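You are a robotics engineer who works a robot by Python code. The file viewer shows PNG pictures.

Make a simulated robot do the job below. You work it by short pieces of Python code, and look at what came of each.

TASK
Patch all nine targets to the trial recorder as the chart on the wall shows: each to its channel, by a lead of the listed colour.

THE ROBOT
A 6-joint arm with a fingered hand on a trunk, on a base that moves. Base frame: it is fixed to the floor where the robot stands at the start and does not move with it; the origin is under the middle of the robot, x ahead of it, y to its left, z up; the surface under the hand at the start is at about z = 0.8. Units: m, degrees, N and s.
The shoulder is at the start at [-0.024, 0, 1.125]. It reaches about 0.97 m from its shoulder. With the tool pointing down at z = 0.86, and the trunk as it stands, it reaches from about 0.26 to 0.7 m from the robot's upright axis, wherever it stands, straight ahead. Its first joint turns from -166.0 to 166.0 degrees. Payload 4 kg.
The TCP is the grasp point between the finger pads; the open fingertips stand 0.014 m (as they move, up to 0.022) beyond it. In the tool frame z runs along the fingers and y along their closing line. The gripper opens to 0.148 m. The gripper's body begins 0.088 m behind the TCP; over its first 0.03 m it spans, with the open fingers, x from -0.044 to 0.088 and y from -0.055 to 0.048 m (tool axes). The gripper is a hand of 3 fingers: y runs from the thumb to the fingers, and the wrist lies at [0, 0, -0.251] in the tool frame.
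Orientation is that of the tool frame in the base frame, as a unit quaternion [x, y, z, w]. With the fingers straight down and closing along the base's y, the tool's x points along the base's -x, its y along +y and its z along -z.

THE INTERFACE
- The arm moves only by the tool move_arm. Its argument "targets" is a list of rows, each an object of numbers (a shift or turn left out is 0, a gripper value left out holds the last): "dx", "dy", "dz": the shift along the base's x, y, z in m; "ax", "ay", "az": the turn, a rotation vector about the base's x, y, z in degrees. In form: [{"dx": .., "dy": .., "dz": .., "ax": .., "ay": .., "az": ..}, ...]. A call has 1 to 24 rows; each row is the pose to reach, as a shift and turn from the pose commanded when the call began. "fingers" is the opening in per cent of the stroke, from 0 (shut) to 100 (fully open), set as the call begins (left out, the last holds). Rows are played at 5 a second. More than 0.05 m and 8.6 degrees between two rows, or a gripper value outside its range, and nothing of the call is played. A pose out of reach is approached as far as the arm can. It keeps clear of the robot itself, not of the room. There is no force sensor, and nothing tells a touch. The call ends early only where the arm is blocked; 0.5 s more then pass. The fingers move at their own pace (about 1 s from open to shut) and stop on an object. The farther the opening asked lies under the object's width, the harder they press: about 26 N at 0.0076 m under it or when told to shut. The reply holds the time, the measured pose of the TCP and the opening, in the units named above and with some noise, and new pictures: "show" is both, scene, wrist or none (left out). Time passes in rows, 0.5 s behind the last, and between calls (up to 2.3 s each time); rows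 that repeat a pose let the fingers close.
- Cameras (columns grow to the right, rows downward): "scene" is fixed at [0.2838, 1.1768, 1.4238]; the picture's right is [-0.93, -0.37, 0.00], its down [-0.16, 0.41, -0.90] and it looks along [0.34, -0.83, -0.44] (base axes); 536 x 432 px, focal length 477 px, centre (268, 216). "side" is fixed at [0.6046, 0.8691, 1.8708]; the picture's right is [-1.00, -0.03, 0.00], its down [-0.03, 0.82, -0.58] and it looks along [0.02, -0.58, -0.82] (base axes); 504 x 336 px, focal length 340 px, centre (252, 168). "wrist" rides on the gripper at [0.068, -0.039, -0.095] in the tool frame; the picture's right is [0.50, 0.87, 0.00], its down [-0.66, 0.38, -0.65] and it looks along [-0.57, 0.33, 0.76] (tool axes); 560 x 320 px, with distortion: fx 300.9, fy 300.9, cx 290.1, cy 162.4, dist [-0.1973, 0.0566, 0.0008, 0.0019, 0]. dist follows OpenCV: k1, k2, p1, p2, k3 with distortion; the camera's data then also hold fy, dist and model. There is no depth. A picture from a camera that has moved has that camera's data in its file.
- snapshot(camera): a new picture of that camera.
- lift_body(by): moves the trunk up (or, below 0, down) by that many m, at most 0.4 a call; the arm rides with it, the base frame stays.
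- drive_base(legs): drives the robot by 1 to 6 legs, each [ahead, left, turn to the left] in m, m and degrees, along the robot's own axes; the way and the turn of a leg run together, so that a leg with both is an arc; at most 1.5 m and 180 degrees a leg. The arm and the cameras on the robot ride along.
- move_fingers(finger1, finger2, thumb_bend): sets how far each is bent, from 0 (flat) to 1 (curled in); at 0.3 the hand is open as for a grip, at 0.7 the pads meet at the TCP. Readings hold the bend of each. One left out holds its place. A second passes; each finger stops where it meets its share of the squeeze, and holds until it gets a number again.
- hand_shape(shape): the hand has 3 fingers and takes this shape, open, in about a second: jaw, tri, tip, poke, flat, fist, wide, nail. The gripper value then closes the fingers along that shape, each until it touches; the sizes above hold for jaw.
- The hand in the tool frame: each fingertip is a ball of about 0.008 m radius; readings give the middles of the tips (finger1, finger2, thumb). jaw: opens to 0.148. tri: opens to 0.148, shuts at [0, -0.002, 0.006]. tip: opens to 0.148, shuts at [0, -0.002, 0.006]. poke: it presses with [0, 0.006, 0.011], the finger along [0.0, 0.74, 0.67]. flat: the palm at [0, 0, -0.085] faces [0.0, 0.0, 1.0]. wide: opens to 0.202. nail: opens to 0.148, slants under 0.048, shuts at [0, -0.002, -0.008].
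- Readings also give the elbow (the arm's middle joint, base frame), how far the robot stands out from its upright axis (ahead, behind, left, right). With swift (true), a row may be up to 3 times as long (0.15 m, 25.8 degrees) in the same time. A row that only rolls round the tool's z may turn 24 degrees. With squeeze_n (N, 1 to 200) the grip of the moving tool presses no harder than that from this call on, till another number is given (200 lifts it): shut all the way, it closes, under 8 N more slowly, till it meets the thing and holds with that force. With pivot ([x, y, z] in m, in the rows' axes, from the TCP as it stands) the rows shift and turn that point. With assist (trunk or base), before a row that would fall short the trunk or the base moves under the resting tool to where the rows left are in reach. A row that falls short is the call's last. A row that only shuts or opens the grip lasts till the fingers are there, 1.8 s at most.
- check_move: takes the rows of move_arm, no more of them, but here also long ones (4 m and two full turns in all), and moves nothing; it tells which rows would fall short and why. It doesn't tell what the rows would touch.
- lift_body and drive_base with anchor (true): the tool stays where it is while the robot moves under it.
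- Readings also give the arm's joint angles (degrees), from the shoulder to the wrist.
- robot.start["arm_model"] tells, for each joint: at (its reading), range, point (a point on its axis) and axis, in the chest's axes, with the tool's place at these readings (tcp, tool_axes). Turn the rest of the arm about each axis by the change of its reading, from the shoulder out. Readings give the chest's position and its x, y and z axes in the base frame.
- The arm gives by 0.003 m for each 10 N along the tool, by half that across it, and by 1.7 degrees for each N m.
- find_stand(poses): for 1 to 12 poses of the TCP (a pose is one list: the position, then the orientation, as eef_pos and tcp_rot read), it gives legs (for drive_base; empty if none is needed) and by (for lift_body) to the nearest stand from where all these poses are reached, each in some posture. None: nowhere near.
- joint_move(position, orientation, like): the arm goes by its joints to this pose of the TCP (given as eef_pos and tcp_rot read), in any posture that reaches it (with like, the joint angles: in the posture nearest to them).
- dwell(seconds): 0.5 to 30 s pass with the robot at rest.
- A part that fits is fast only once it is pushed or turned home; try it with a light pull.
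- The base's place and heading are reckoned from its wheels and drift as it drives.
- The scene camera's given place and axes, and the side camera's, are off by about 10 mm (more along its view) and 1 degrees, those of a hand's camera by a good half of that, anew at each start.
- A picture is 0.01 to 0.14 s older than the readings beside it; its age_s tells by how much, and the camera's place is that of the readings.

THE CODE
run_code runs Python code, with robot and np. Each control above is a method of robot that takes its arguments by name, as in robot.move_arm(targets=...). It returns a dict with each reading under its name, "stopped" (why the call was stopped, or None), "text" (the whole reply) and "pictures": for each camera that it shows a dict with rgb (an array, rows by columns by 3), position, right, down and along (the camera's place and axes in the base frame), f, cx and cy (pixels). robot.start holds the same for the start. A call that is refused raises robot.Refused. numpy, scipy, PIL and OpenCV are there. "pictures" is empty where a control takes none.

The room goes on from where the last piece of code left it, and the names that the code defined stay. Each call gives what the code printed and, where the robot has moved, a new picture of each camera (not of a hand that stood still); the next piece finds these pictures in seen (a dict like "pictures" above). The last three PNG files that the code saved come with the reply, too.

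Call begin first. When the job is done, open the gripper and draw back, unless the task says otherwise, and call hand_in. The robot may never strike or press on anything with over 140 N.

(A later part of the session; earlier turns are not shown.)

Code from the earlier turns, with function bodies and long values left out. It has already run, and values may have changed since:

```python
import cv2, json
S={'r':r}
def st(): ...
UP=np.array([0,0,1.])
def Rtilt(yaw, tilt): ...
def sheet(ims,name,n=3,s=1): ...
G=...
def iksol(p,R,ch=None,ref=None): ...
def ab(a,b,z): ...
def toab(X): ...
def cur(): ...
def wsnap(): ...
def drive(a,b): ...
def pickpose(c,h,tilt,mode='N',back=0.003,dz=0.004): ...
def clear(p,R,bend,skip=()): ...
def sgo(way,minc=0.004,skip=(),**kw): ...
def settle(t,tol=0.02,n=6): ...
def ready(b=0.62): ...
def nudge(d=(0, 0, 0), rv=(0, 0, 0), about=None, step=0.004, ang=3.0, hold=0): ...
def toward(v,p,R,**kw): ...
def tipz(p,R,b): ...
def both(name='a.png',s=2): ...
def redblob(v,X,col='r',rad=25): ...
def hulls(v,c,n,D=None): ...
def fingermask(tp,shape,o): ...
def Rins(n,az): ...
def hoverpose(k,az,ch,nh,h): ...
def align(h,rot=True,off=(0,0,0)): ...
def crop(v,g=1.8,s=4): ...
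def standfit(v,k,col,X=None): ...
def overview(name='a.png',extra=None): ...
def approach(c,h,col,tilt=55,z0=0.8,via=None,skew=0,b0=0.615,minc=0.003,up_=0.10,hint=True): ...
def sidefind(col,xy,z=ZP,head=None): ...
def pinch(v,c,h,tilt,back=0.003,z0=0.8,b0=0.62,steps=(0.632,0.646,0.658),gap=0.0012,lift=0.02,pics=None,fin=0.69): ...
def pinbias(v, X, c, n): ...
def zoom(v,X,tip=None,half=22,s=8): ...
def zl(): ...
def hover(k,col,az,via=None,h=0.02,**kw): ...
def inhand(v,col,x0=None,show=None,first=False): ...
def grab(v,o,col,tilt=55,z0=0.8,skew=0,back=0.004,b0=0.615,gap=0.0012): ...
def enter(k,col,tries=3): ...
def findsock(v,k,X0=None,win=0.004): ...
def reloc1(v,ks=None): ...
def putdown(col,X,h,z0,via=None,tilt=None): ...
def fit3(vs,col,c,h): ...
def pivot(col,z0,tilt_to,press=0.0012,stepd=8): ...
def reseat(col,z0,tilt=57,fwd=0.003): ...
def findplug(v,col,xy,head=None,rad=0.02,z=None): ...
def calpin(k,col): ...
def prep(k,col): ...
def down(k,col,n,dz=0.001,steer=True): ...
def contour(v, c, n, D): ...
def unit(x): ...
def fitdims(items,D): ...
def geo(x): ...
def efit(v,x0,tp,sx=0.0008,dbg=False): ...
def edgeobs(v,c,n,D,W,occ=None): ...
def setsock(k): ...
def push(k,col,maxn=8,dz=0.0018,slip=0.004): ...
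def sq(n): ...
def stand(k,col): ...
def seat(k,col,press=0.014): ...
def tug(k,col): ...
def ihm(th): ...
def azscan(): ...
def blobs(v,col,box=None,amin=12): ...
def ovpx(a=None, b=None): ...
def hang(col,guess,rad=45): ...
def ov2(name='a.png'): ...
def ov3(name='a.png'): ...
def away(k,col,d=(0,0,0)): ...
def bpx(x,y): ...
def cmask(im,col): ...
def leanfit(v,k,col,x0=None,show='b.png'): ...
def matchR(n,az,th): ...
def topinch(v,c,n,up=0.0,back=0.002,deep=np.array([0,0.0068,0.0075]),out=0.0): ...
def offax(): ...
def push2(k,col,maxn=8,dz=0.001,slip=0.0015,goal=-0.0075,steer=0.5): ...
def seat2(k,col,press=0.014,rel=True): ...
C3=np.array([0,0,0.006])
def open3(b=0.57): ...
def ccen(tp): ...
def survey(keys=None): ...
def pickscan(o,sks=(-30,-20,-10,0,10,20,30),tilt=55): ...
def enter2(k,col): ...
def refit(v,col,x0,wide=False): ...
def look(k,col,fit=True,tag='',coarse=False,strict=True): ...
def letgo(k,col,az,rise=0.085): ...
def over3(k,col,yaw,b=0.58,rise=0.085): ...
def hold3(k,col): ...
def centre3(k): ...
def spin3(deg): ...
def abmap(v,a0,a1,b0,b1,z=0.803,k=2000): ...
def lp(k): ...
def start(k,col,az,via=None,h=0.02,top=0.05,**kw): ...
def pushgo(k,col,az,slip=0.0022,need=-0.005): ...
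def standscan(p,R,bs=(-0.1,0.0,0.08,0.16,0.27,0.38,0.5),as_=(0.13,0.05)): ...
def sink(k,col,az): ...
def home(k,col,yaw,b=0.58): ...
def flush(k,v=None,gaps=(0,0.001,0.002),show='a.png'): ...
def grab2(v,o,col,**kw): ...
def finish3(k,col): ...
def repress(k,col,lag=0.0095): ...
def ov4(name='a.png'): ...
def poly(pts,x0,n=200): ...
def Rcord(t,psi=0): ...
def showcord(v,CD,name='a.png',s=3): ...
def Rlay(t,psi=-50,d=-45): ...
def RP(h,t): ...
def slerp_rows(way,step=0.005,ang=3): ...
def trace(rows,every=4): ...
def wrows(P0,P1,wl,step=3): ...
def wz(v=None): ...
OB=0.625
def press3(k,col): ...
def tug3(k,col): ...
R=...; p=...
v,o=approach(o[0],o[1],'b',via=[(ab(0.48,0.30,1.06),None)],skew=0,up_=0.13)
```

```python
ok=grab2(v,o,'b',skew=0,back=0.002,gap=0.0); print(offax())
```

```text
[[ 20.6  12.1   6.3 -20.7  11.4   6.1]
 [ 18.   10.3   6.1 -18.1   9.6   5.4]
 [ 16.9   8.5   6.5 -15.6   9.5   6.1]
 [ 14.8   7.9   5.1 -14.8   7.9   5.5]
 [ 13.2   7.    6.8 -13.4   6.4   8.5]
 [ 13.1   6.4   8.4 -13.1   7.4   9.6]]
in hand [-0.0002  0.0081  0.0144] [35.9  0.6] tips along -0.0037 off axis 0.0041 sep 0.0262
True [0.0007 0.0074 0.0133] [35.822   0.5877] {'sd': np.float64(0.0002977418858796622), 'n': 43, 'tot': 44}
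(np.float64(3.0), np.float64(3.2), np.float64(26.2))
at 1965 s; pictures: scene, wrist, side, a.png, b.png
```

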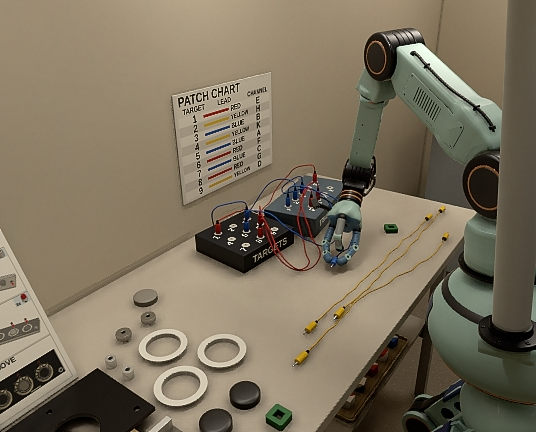

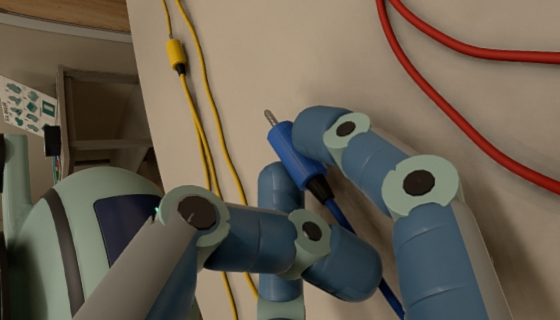

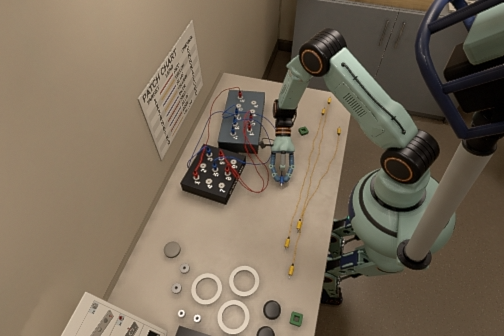

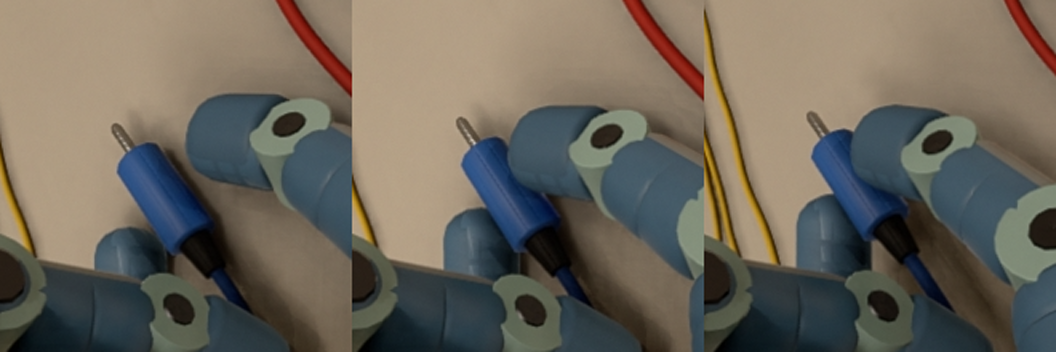

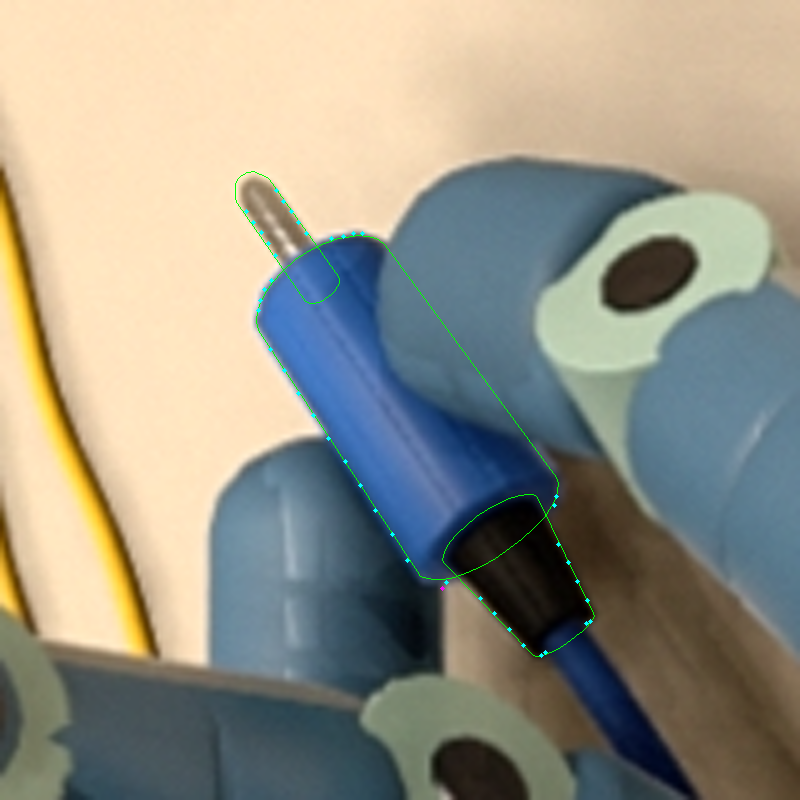

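```python
def chk(col):
    v=wsnap(); ih=refit(v,col,S['ih'][2],wide=True); good=S['efit']['n']>=0.8*max(S['efit']['tot'],36)
    if good: S['ih']=ih
    print('grip',(ih[0]*1000).round(1),(ih[2][3:]*2).round(1),S['efit']['n'],S['efit']['tot'],[float(x) for x in offax()]); return v
p0,R0=cur(); R=Rins(S['ih'][1],85)
sgo([(ab(0.465,0.29,0.90),R0),(ab(0.50,0.25,1.0),R0)],step=0.012); chk('b')
sgo([(ab(0.60,0.22,1.13),R)],step=0.012,ang=5); chk('b'); ov3()
```

```text
grip [ 0.8  7.5 13.3] [37.1  0.8] 43 44 [3.0, 3.1, 26.2]
grip [ 1.   7.3 13.3] [40.7 -0.2] 42 42 [3.1, 3.1, 26.2]
at 1975 s; pictures: scene, wrist, side, a.png
```

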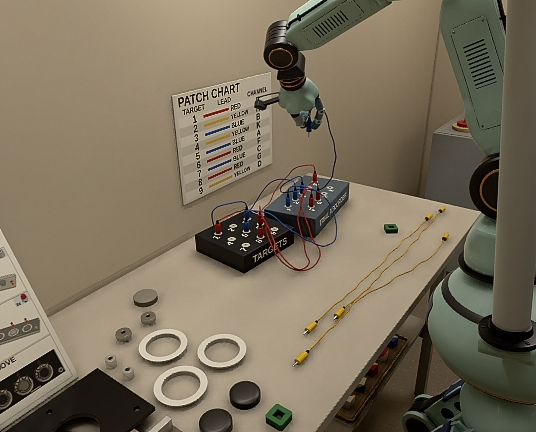

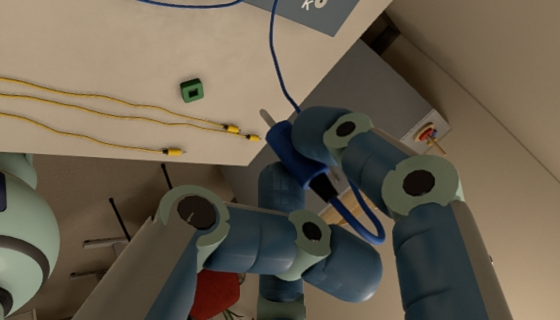

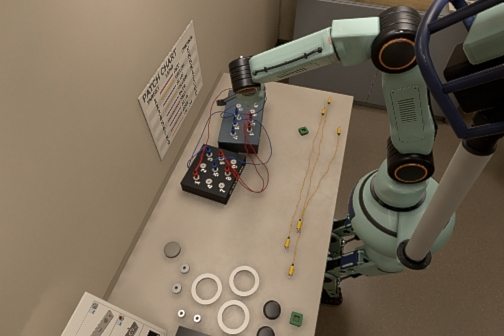

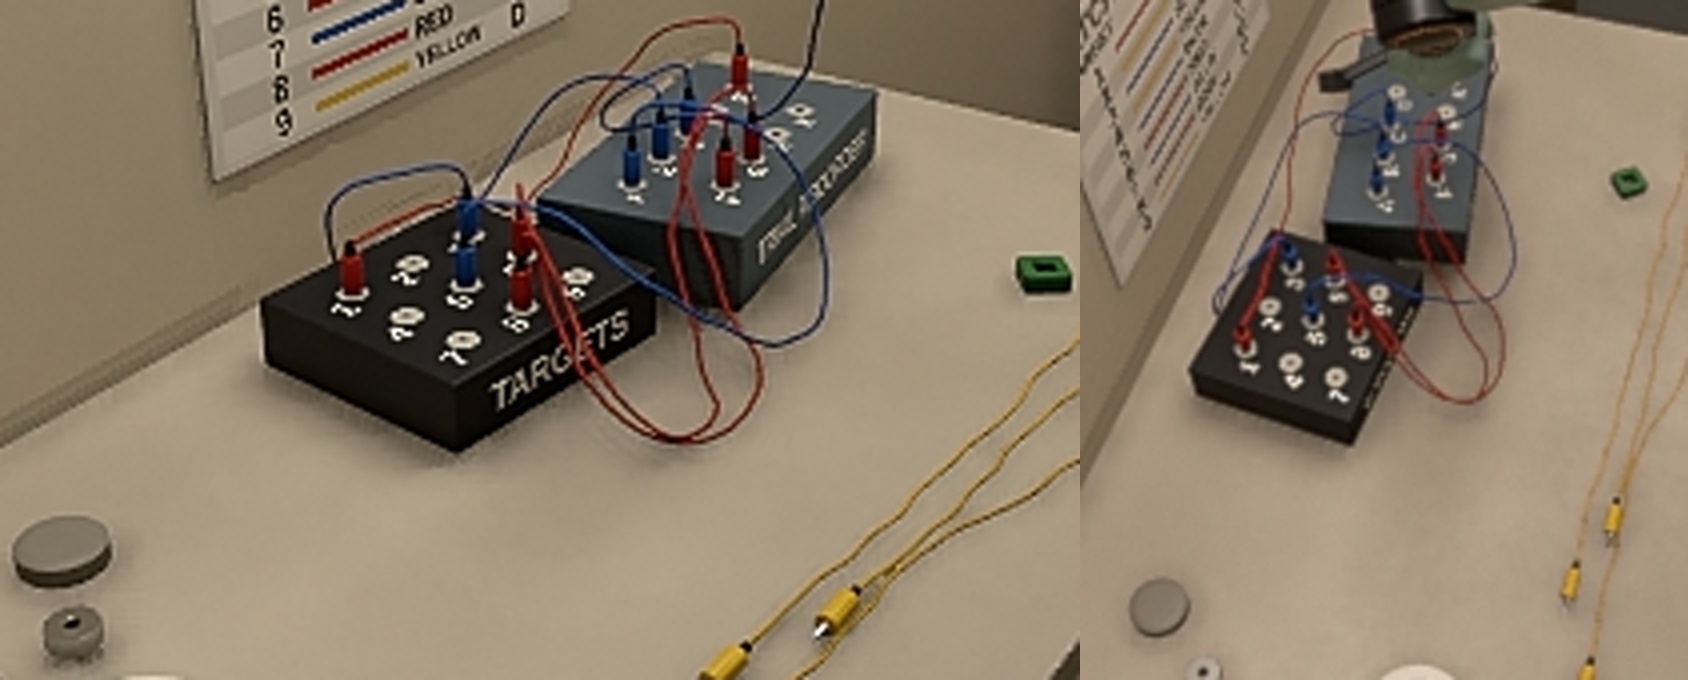

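```python
sgo([(ab(0.66,0.18,1.18),R)],step=0.01); chk('b'); ov3('b.png')
sgo([(ab(0.68,0.18,1.225),R)],step=0.01); chk('b'); ov3()
```

```text
grip [ 0.9  7.3 13.5] [42.6  0.6] 41 42 [3.3, 3.0, 26.2]
grip [ 0.9  7.3 13.6] [44.   0.7] 42 42 [3.5, 3.1, 26.2]
at 1979 s; pictures: scene, wrist, side, b.png, a.png
```

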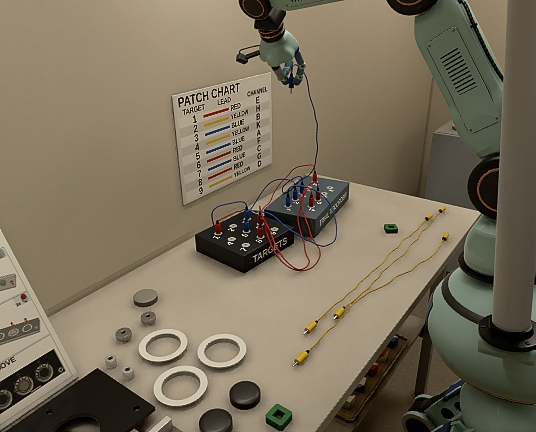

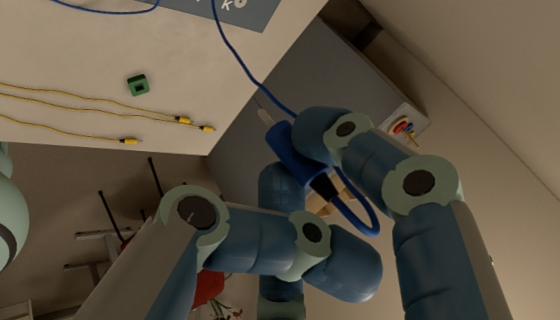

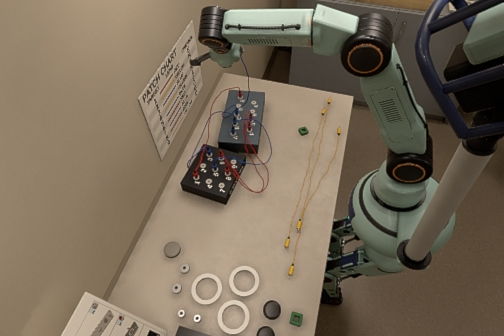

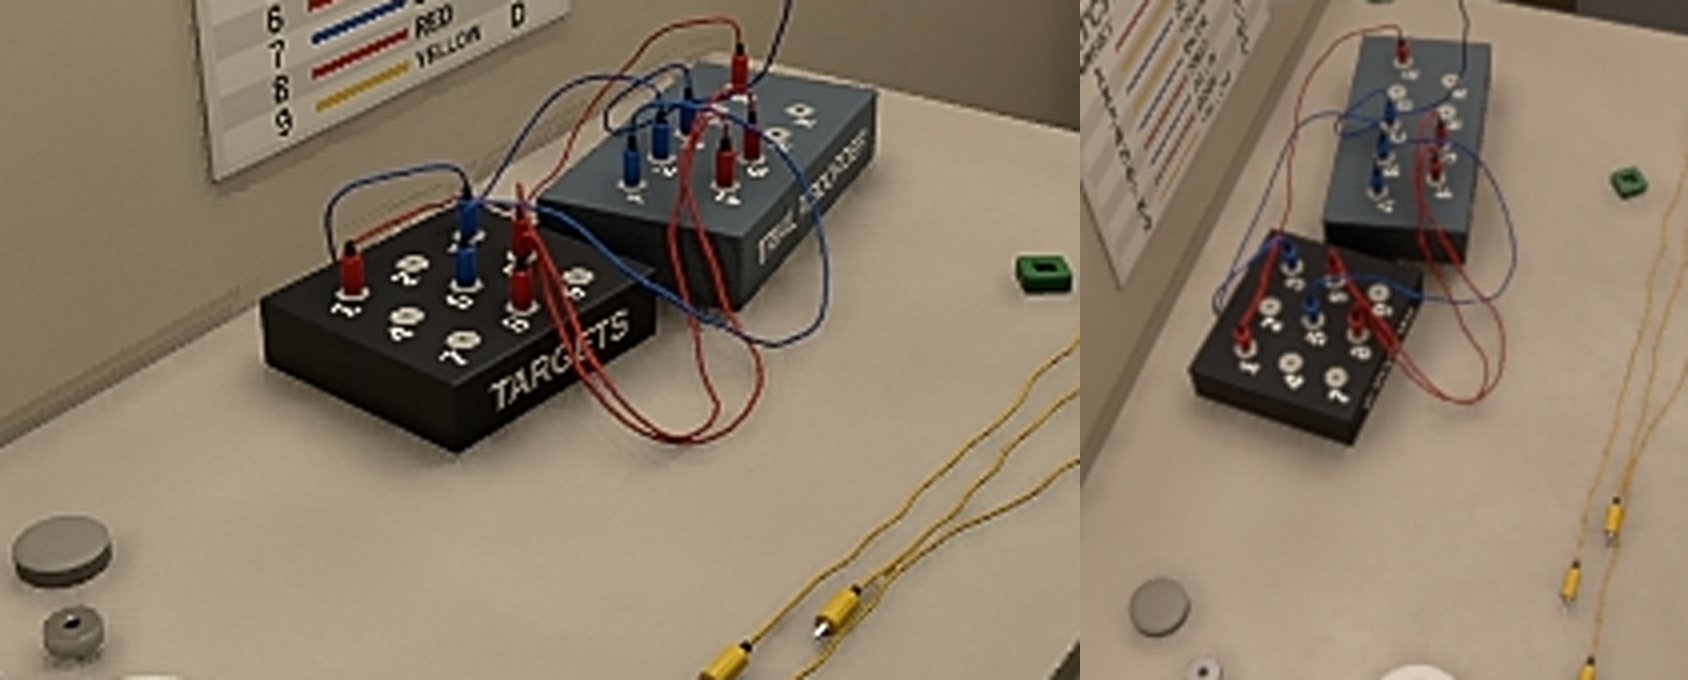

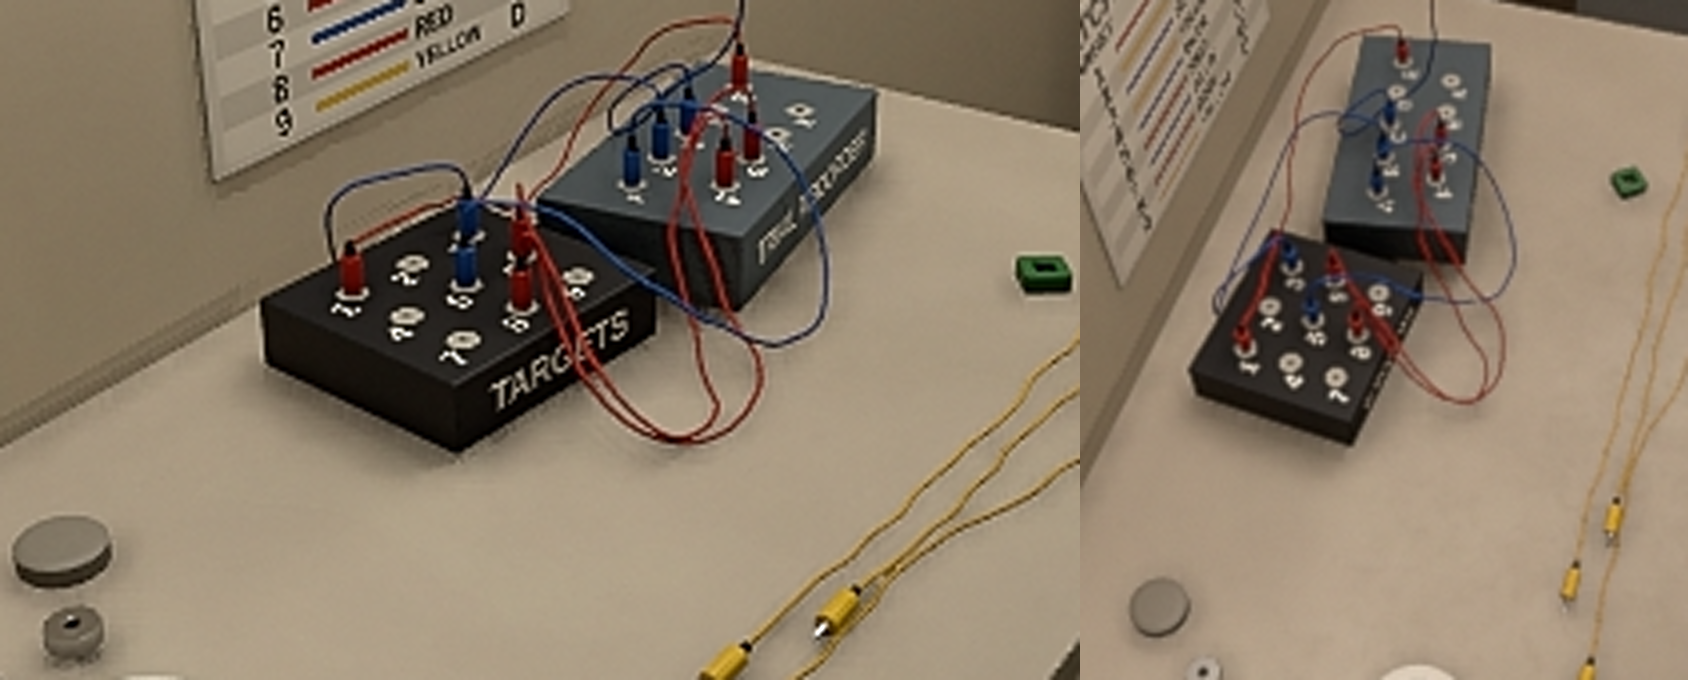

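```python
R=Rins(S['ih'][1],90)
sgo([(ab(0.68,0.29,1.18),R),(ab(0.665,0.37,1.09),R)],step=0.012); chk('b'); ov3('b.png')
p,R=hoverpose('7',95,*S['ih'][:2],0.02)
sgo([(p+UP*0.09,R),(p+UP*0.04,R)],step=0.012); chk('b'); ov3()
```

```text
grip [ 0.9  7.4 13.7] [43.7  1.2] 41 42 [3.6, 3.0, 26.2]
grip [ 0.7  7.3 13.8] [42.2 -0.4] 38 41 [3.2, 3.4, 25.9]
at 1987 s; pictures: scene, wrist, side, b.png, a.png
```

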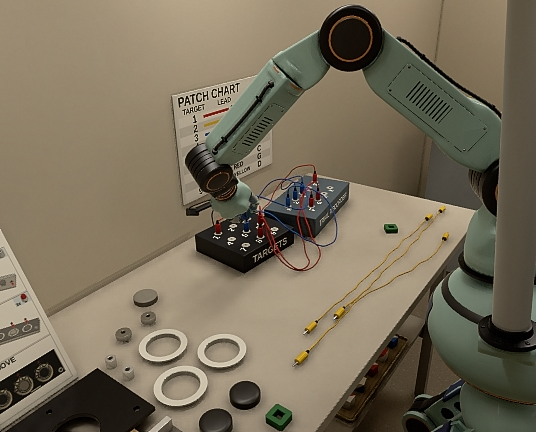

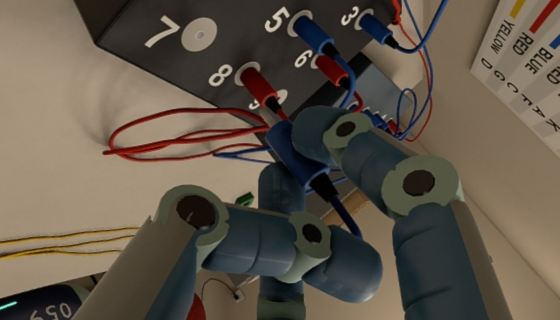

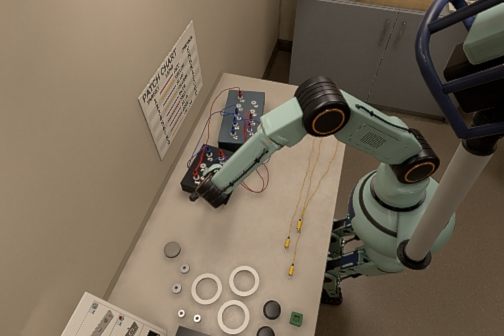

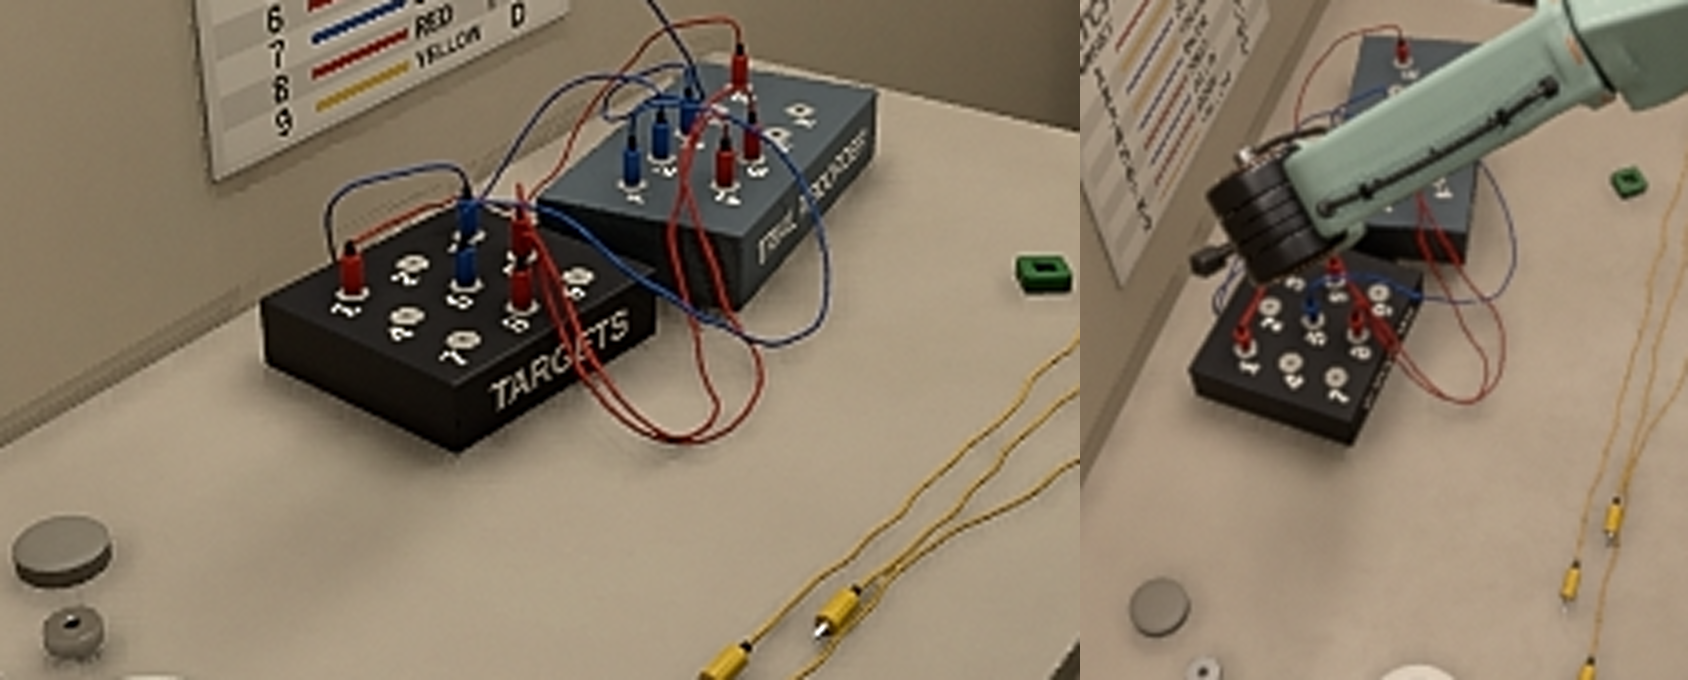

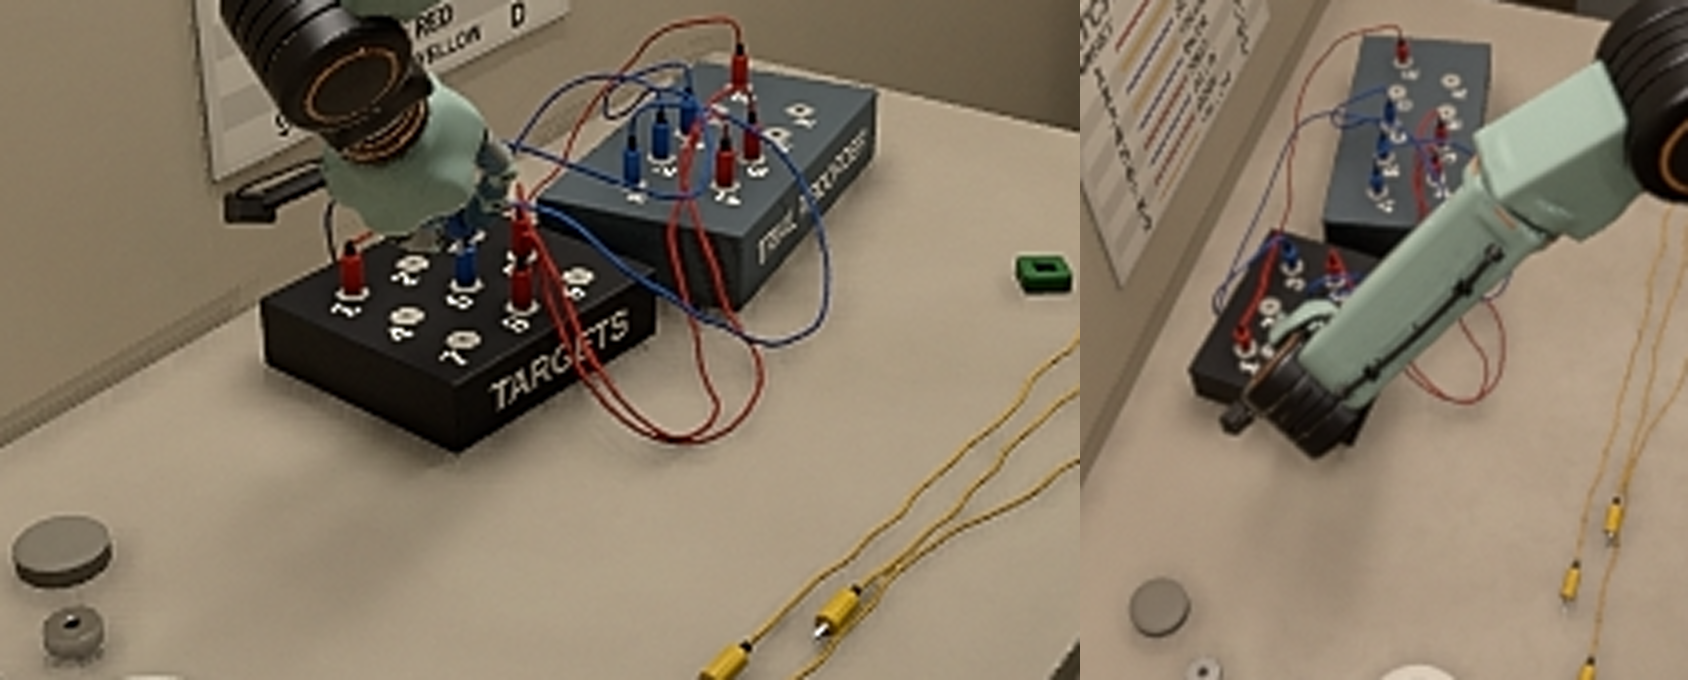

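```python
start('7','b',95,h=0.02,top=0)
enter2('7','b')
```

```text
insert clearance {'tbox': 0.0177}
pos [0.7367, 0.2368, 0.9047] q [-26.5, 41.8, 0.0, 94.0, -55.4, 59.5, 136.2] w 0.0381 [0.65, 0.65, 1.0] [[0.0131, 0.0064, 0.0084], [-0.0127, 0.008, 0.0098], [0.0, 0.0282, -0.0378]] base [0.2104, 0.2862, -14.4] t 1988.4
reloc 1 [-1.6  0.3  0. ]
hover far 3.2 side -2.9 h 17.0 | tilt [-0.5 -1.4] ih [ 0.8  7.5 13.9] [40.8 -0.6] 35 / 41 disc 72
(np.float64(3.4), np.float64(3.4), np.float64(25.9))
13mm far -1.6 side -1.0 h 14.3 | tilt [0.9 0.7] ih [ 0.8  7.4 14.1] [42.8  1. ] 31 / 41 disc 72
Traceback (most recent call last):
  File "code282", line 2, in <module>
    enter2('7','b')
    ~~~~~~^^^^^^^^^
  File "code175", line 2, in enter2
    align(0.013,False); look(k,col,tag='13mm',coarse=True); align(0.008); look(k,col,tag='8mm')
                        ~~~~^^^^^^^^^^^^^^^^^^^^^^^^^^^^^^
  File "code176", line 23, in look
    sheet([S['dbg'],cv2.resize(zl(),(800,800))],'b.png',2,0.8); raise RuntimeError('poor fit')
                                                                ^^^^^^^^^^^^^^^^^^^^^^^^^^^^^^
RuntimeError: poor fit
at 1989 s; pictures: scene, wrist, side, b.png
```

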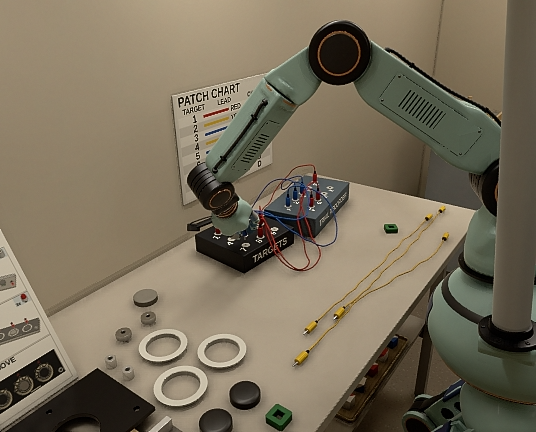

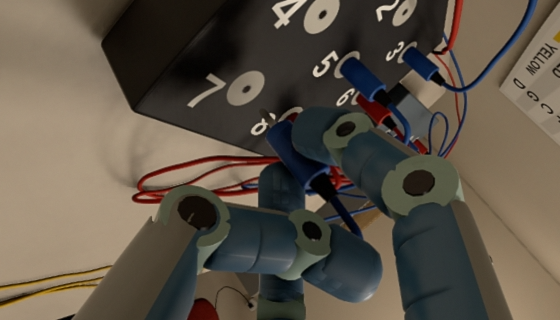

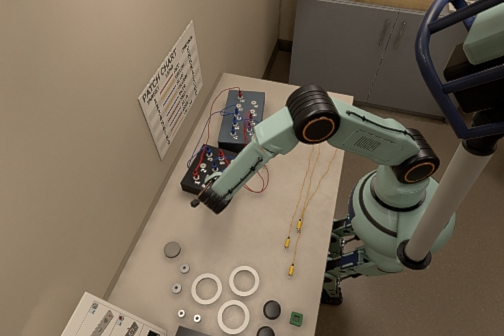

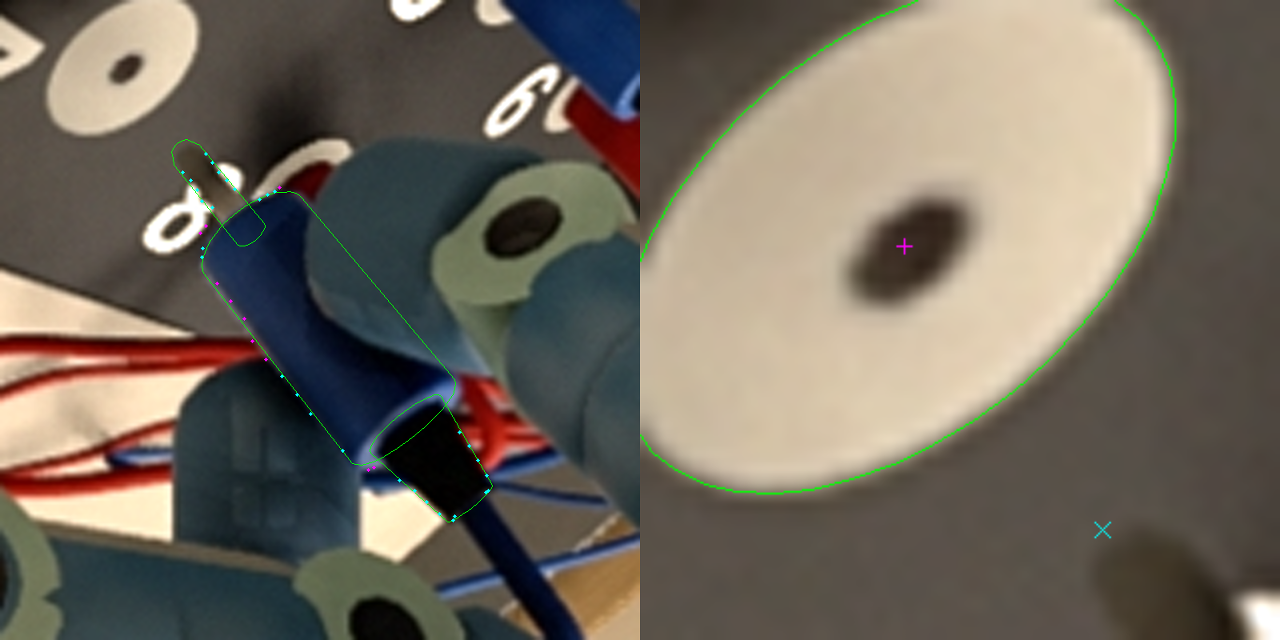

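```python
def enter2(k,col,skip13=False):
    if not skip13: align(0.013,False); look(k,col,tag='13mm',coarse=True,strict=False)
    align(0.008); look(k,col,tag='8mm',strict=False)
    if np.abs(S['L']['n'][:2]).max()>0.035: align(0.006); look(k,col,tag='6mm',strict=False)
    align(0.003,False); look(k,col,tag='3mm'); ims=[zl()]
    for i in range(7):
        ims+=down(k,col,1)
        if S['L']['h']<-0.0014 or (i>=4 and S['L']['h']>-0.0003): break
    sheet(ims+[cv2.resize(S['dbg'],(352,352))],'a.png',4,0.95); print(offax())
enter2('7','b',True)
```

```text
8mm far 2.2 side -0.1 h 7.4 | tilt [-1.2 -2.5] ih [ 0.8  7.5 14. ] [40.4 -0.7] 34 / 42 disc 72
6mm far 1.0 side 0.7 h 5.3 | tilt [ 0.  -0.2] ih [ 0.8  7.5 14.1] [40.4 -0.6] 34 / 42 disc 70
3mm far -0.8 side -0.2 h 3.7 | tilt [0.3 0.3] ih [ 0.9  7.5 13.9] [41.  -0.3] 37 / 41 disc 69
down far -0.9 side -0.1 h 4.0 | tilt [0.3 0.4] ih [ 0.9  7.5 13.9] [41.  -0.4] 37 / 41 disc 68
down far -0.1 side -0.6 h 3.0 | tilt [0.  0.1] ih [ 0.9  7.5 13.9] [40.6 -0.6] 37 / 41 disc 69
down far -2.5 side 0.0 h 3.1 | tilt [1.6 2.5] ih [ 1.2  7.4 13.3] [43.   1.1] 38 / 42 disc 69
down far 0.3 side 0.8 h 0.7 | tilt [1.7 2.6] ih [ 1.1  7.4 13.5] [43.   1.2] 37 / 41 disc 69
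down far 1.1 side 0.8 h -0.5 | tilt [1.1 1.6] ih [ 1.   7.4 13.6] [42.1  0.6] 35 / 40 disc 69
down far -0.1 side 0.9 h -1.1 | tilt [1.9 2.9] ih [ 1.   7.5 13.7] [43.3  1.4] 38 / 40 disc 68
down far -1.4 side 0.5 h -1.9 | tilt [2.5 5.2] ih [ 1.6  7.2 12.5] [45.6  2.2] 38 / 41 disc 67
(np.float64(2.4), np.float64(2.4), np.float64(25.9))
at 1995 s; pictures: scene, wrist, side, a.png
```

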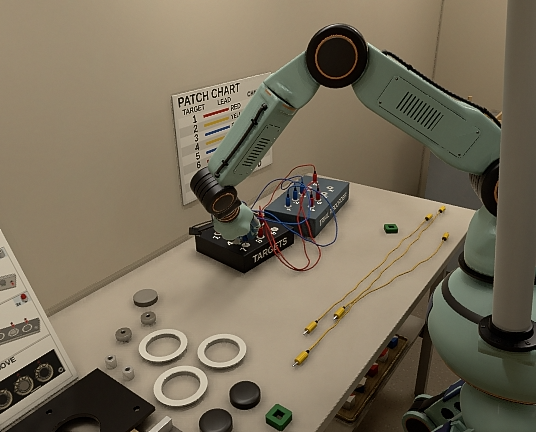

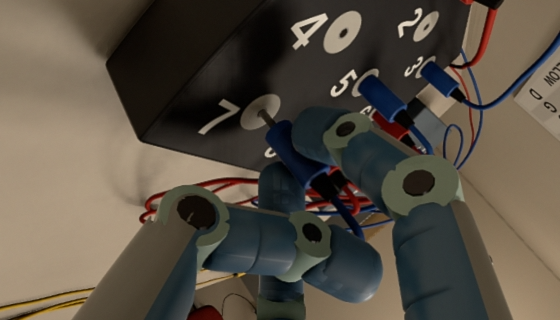

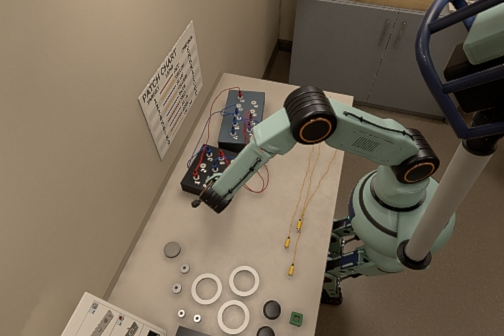

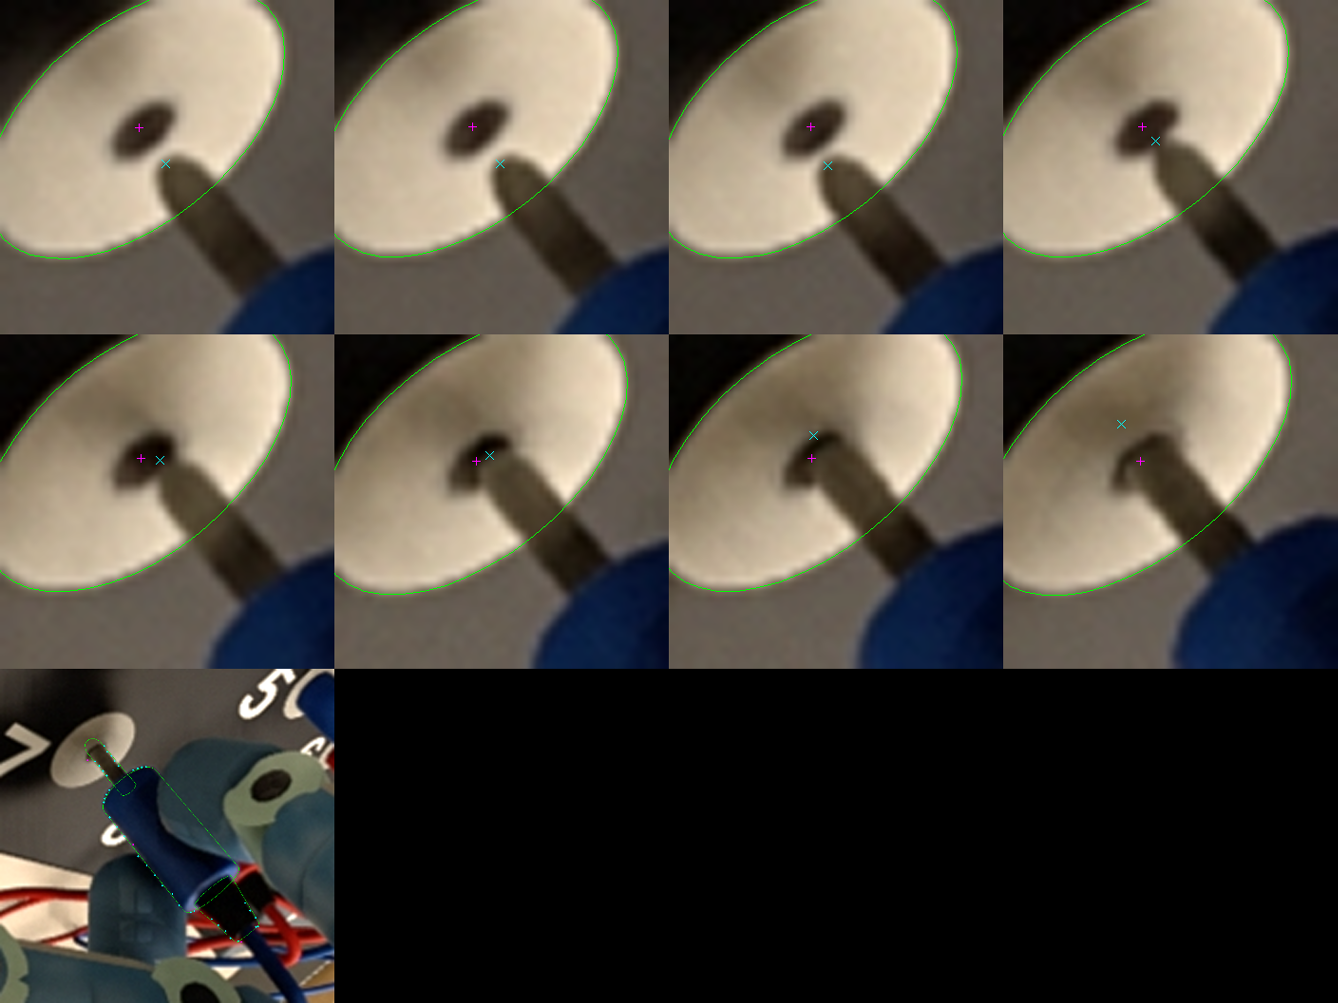

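```python
e=S['L']['e']; nudge(-np.cross(UP,e)*0.0007,step=0.002); look('7','b',tag='side'); ims=[zl()]
ims+=down('7','b',2); sheet(ims+[cv2.resize(S['dbg'],(352,352))],'a.png',4,1.0); print(offax())
```

```text
side far -1.9 side 0.2 h -1.7 | tilt [2.4 3.8] ih [ 1.4  7.3 12.9] [44.2  2.1] 40 / 42 disc 68
down far -3.1 side 0.2 h -1.9 | tilt [3.1 5. ] ih [ 1.8  7.4 12.1] [45.4  2.9] 40 / 43 disc 69
down far 0.1 side 0.1 h -3.2 | tilt [2.3 1.8] ih [ 1.5  7.6 12.7] [42.2  1.8] 41 / 43 disc 68
(np.float64(2.7), np.float64(2.5), np.float64(25.9))
at 1996 s; pictures: scene, wrist, side, a.png
```

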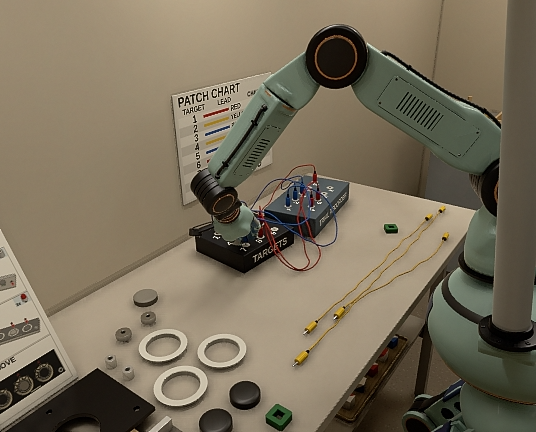

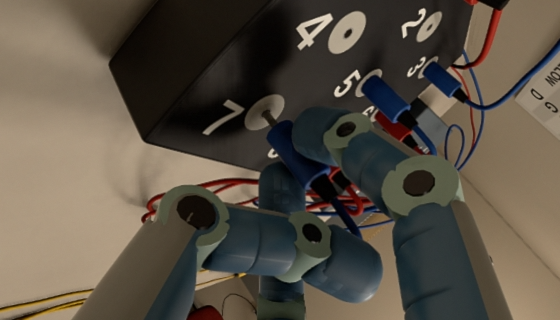

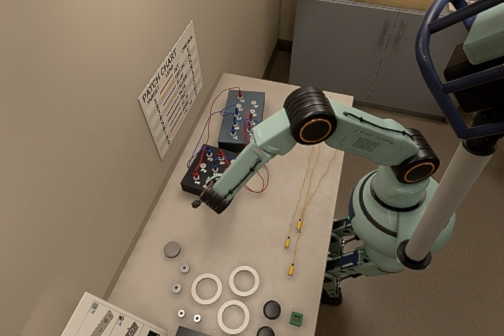

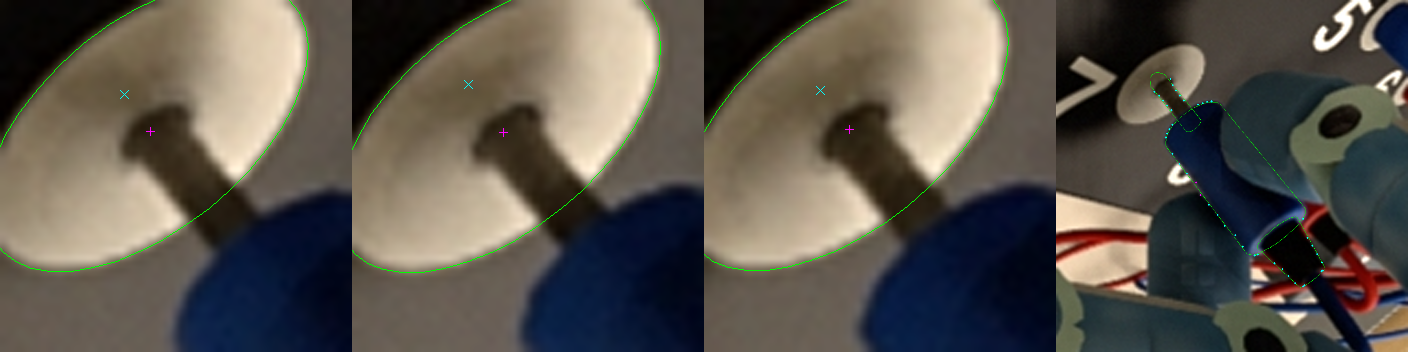

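```python
sink('7','b',95)
```

```text
push far -2.3 side 0.2 h -3.0 | tilt [3.8 6.5] ih [ 2.1  7.4 11.7] [46.9  3.6] 41 / 42 disc 69
    hand down 0.5 of 1.0; off/along/sep 2.0 1.7 25.9
push far 1.7 side 0.2 h -5.1 | tilt [0.3 1.7] ih [ 0.7  8.3 13.9] [42.3 -0.2] 37 / 41 disc 68
    hand down 1.7 of 2.0; off/along/sep 4.5 2.9 25.9
lean 12.3 toward az -111 depth 5.1
at 2005 s; pictures: scene, wrist, side, a.png, b.png, c.png
```

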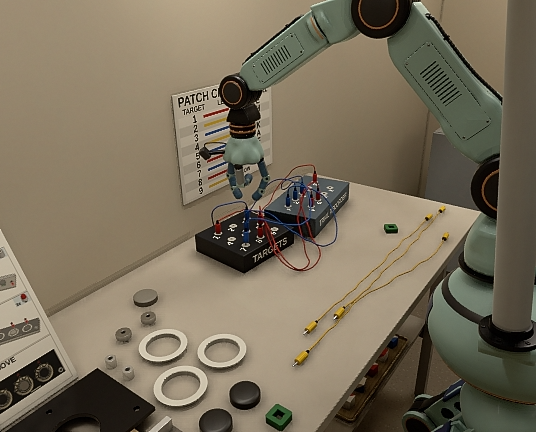

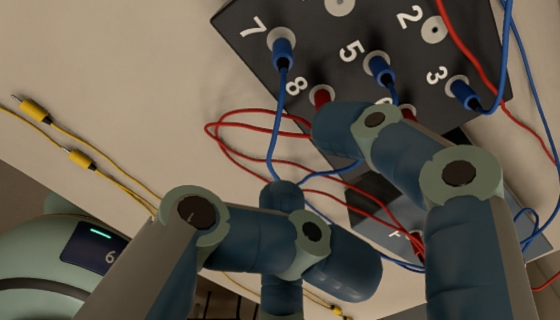

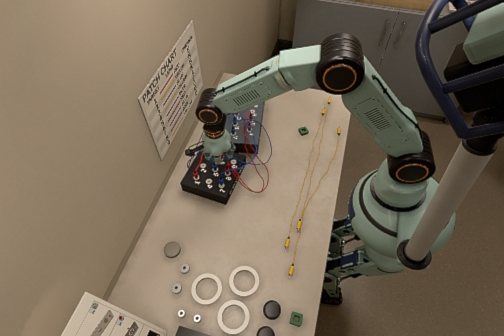

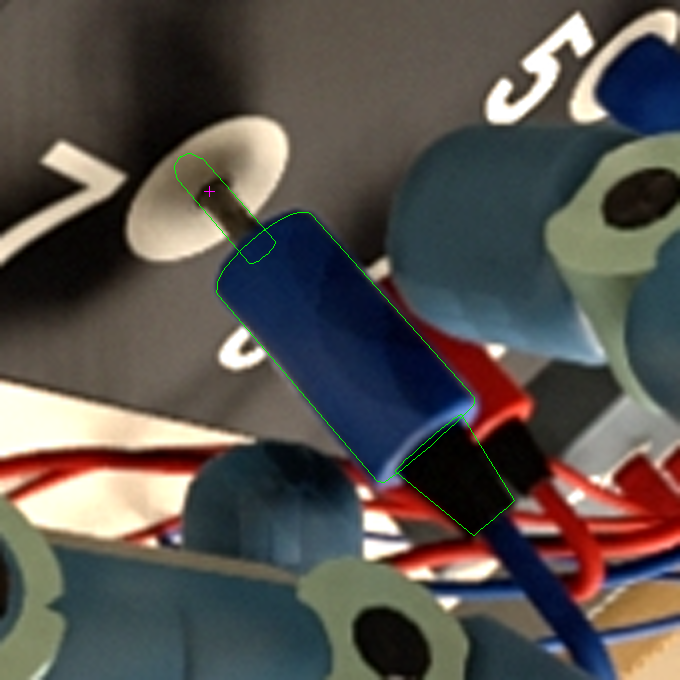

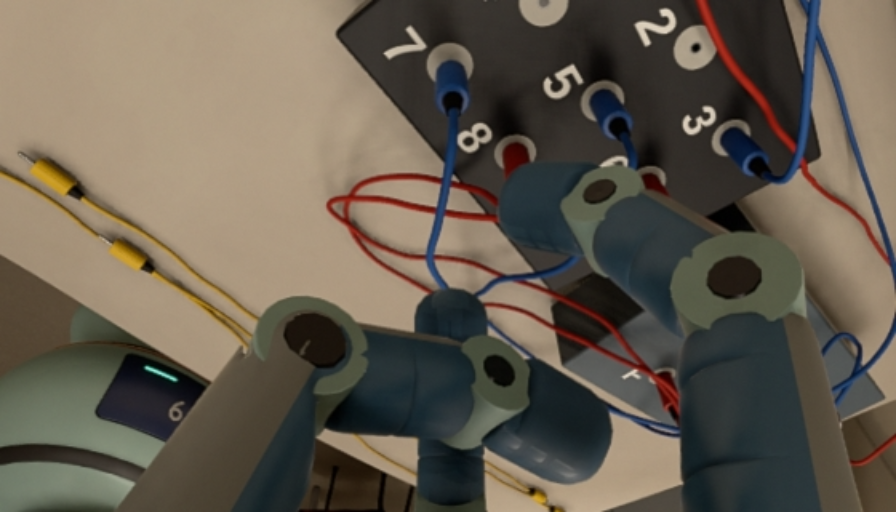

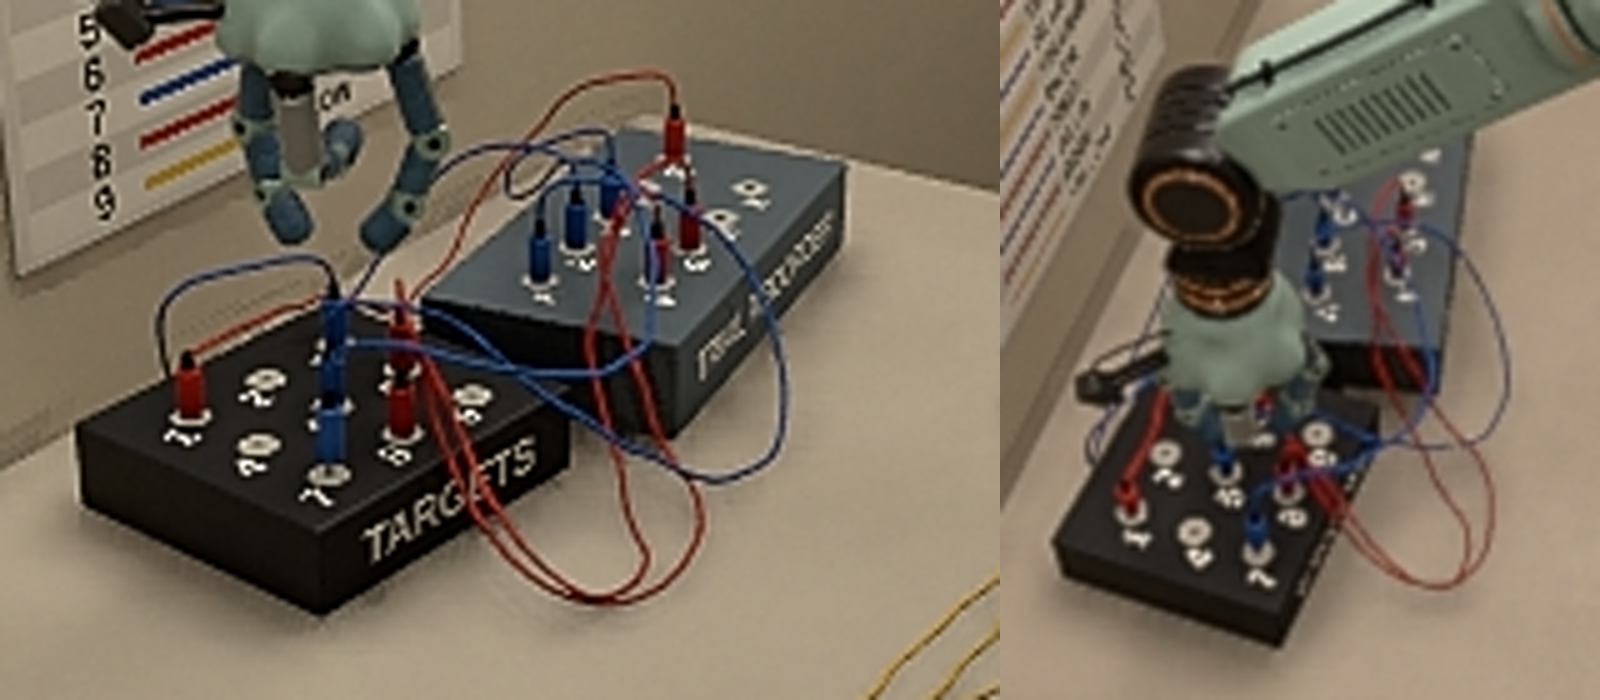

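```python
for yaw in (30,38,45,55,150,155,165):
    R=Rtilt(yaw,0); print(yaw,iksol(G['7']+UP*0.03,R)[0].round(0),clear(G['7']+UP*0.022-R@C3,R,[OB]*3))
over3('7','b',45,0.615)
```

```text
30 [ -8.  38.  92.  -1.  43. 144.] {'tbox': 0.0144, '8': 0.0076, '5': 0.0245}
38 [ -8.  38.  92.  -1.  43. 136.] {'tbox': 0.0144, '8': 0.0133, '5': 0.0204}
45 [ -8.  38.  92.  -1.  43. 129.] {'tbox': 0.0144, '8': 0.0173, '5': 0.018}
55 [ -8.  38.  92.  -1.  43. 119.] {'tbox': 0.0144, '8': 0.0232, '5': 0.0172}
150 [-8. 38. 92. -1. 43. 24.] {'tbox': 0.0144, '8': 0.0076, '5': 0.0245}
155 [-8. 38. 92. -1. 43. 19.] {'tbox': 0.0144, '8': 0.0112, '5': 0.0218}
165 [-8. 38. 92. -1. 43.  9.] {'tbox': 0.0144, '8': 0.0173, '5': 0.018}
{'8': 0.019, '5': 0.0211}
reloc 2 [0.3 0.1 0. ]
lean 5.2 toward az -136 depth 4.8
at 2014 s; pictures: scene, wrist, side, b.png, c.png
```

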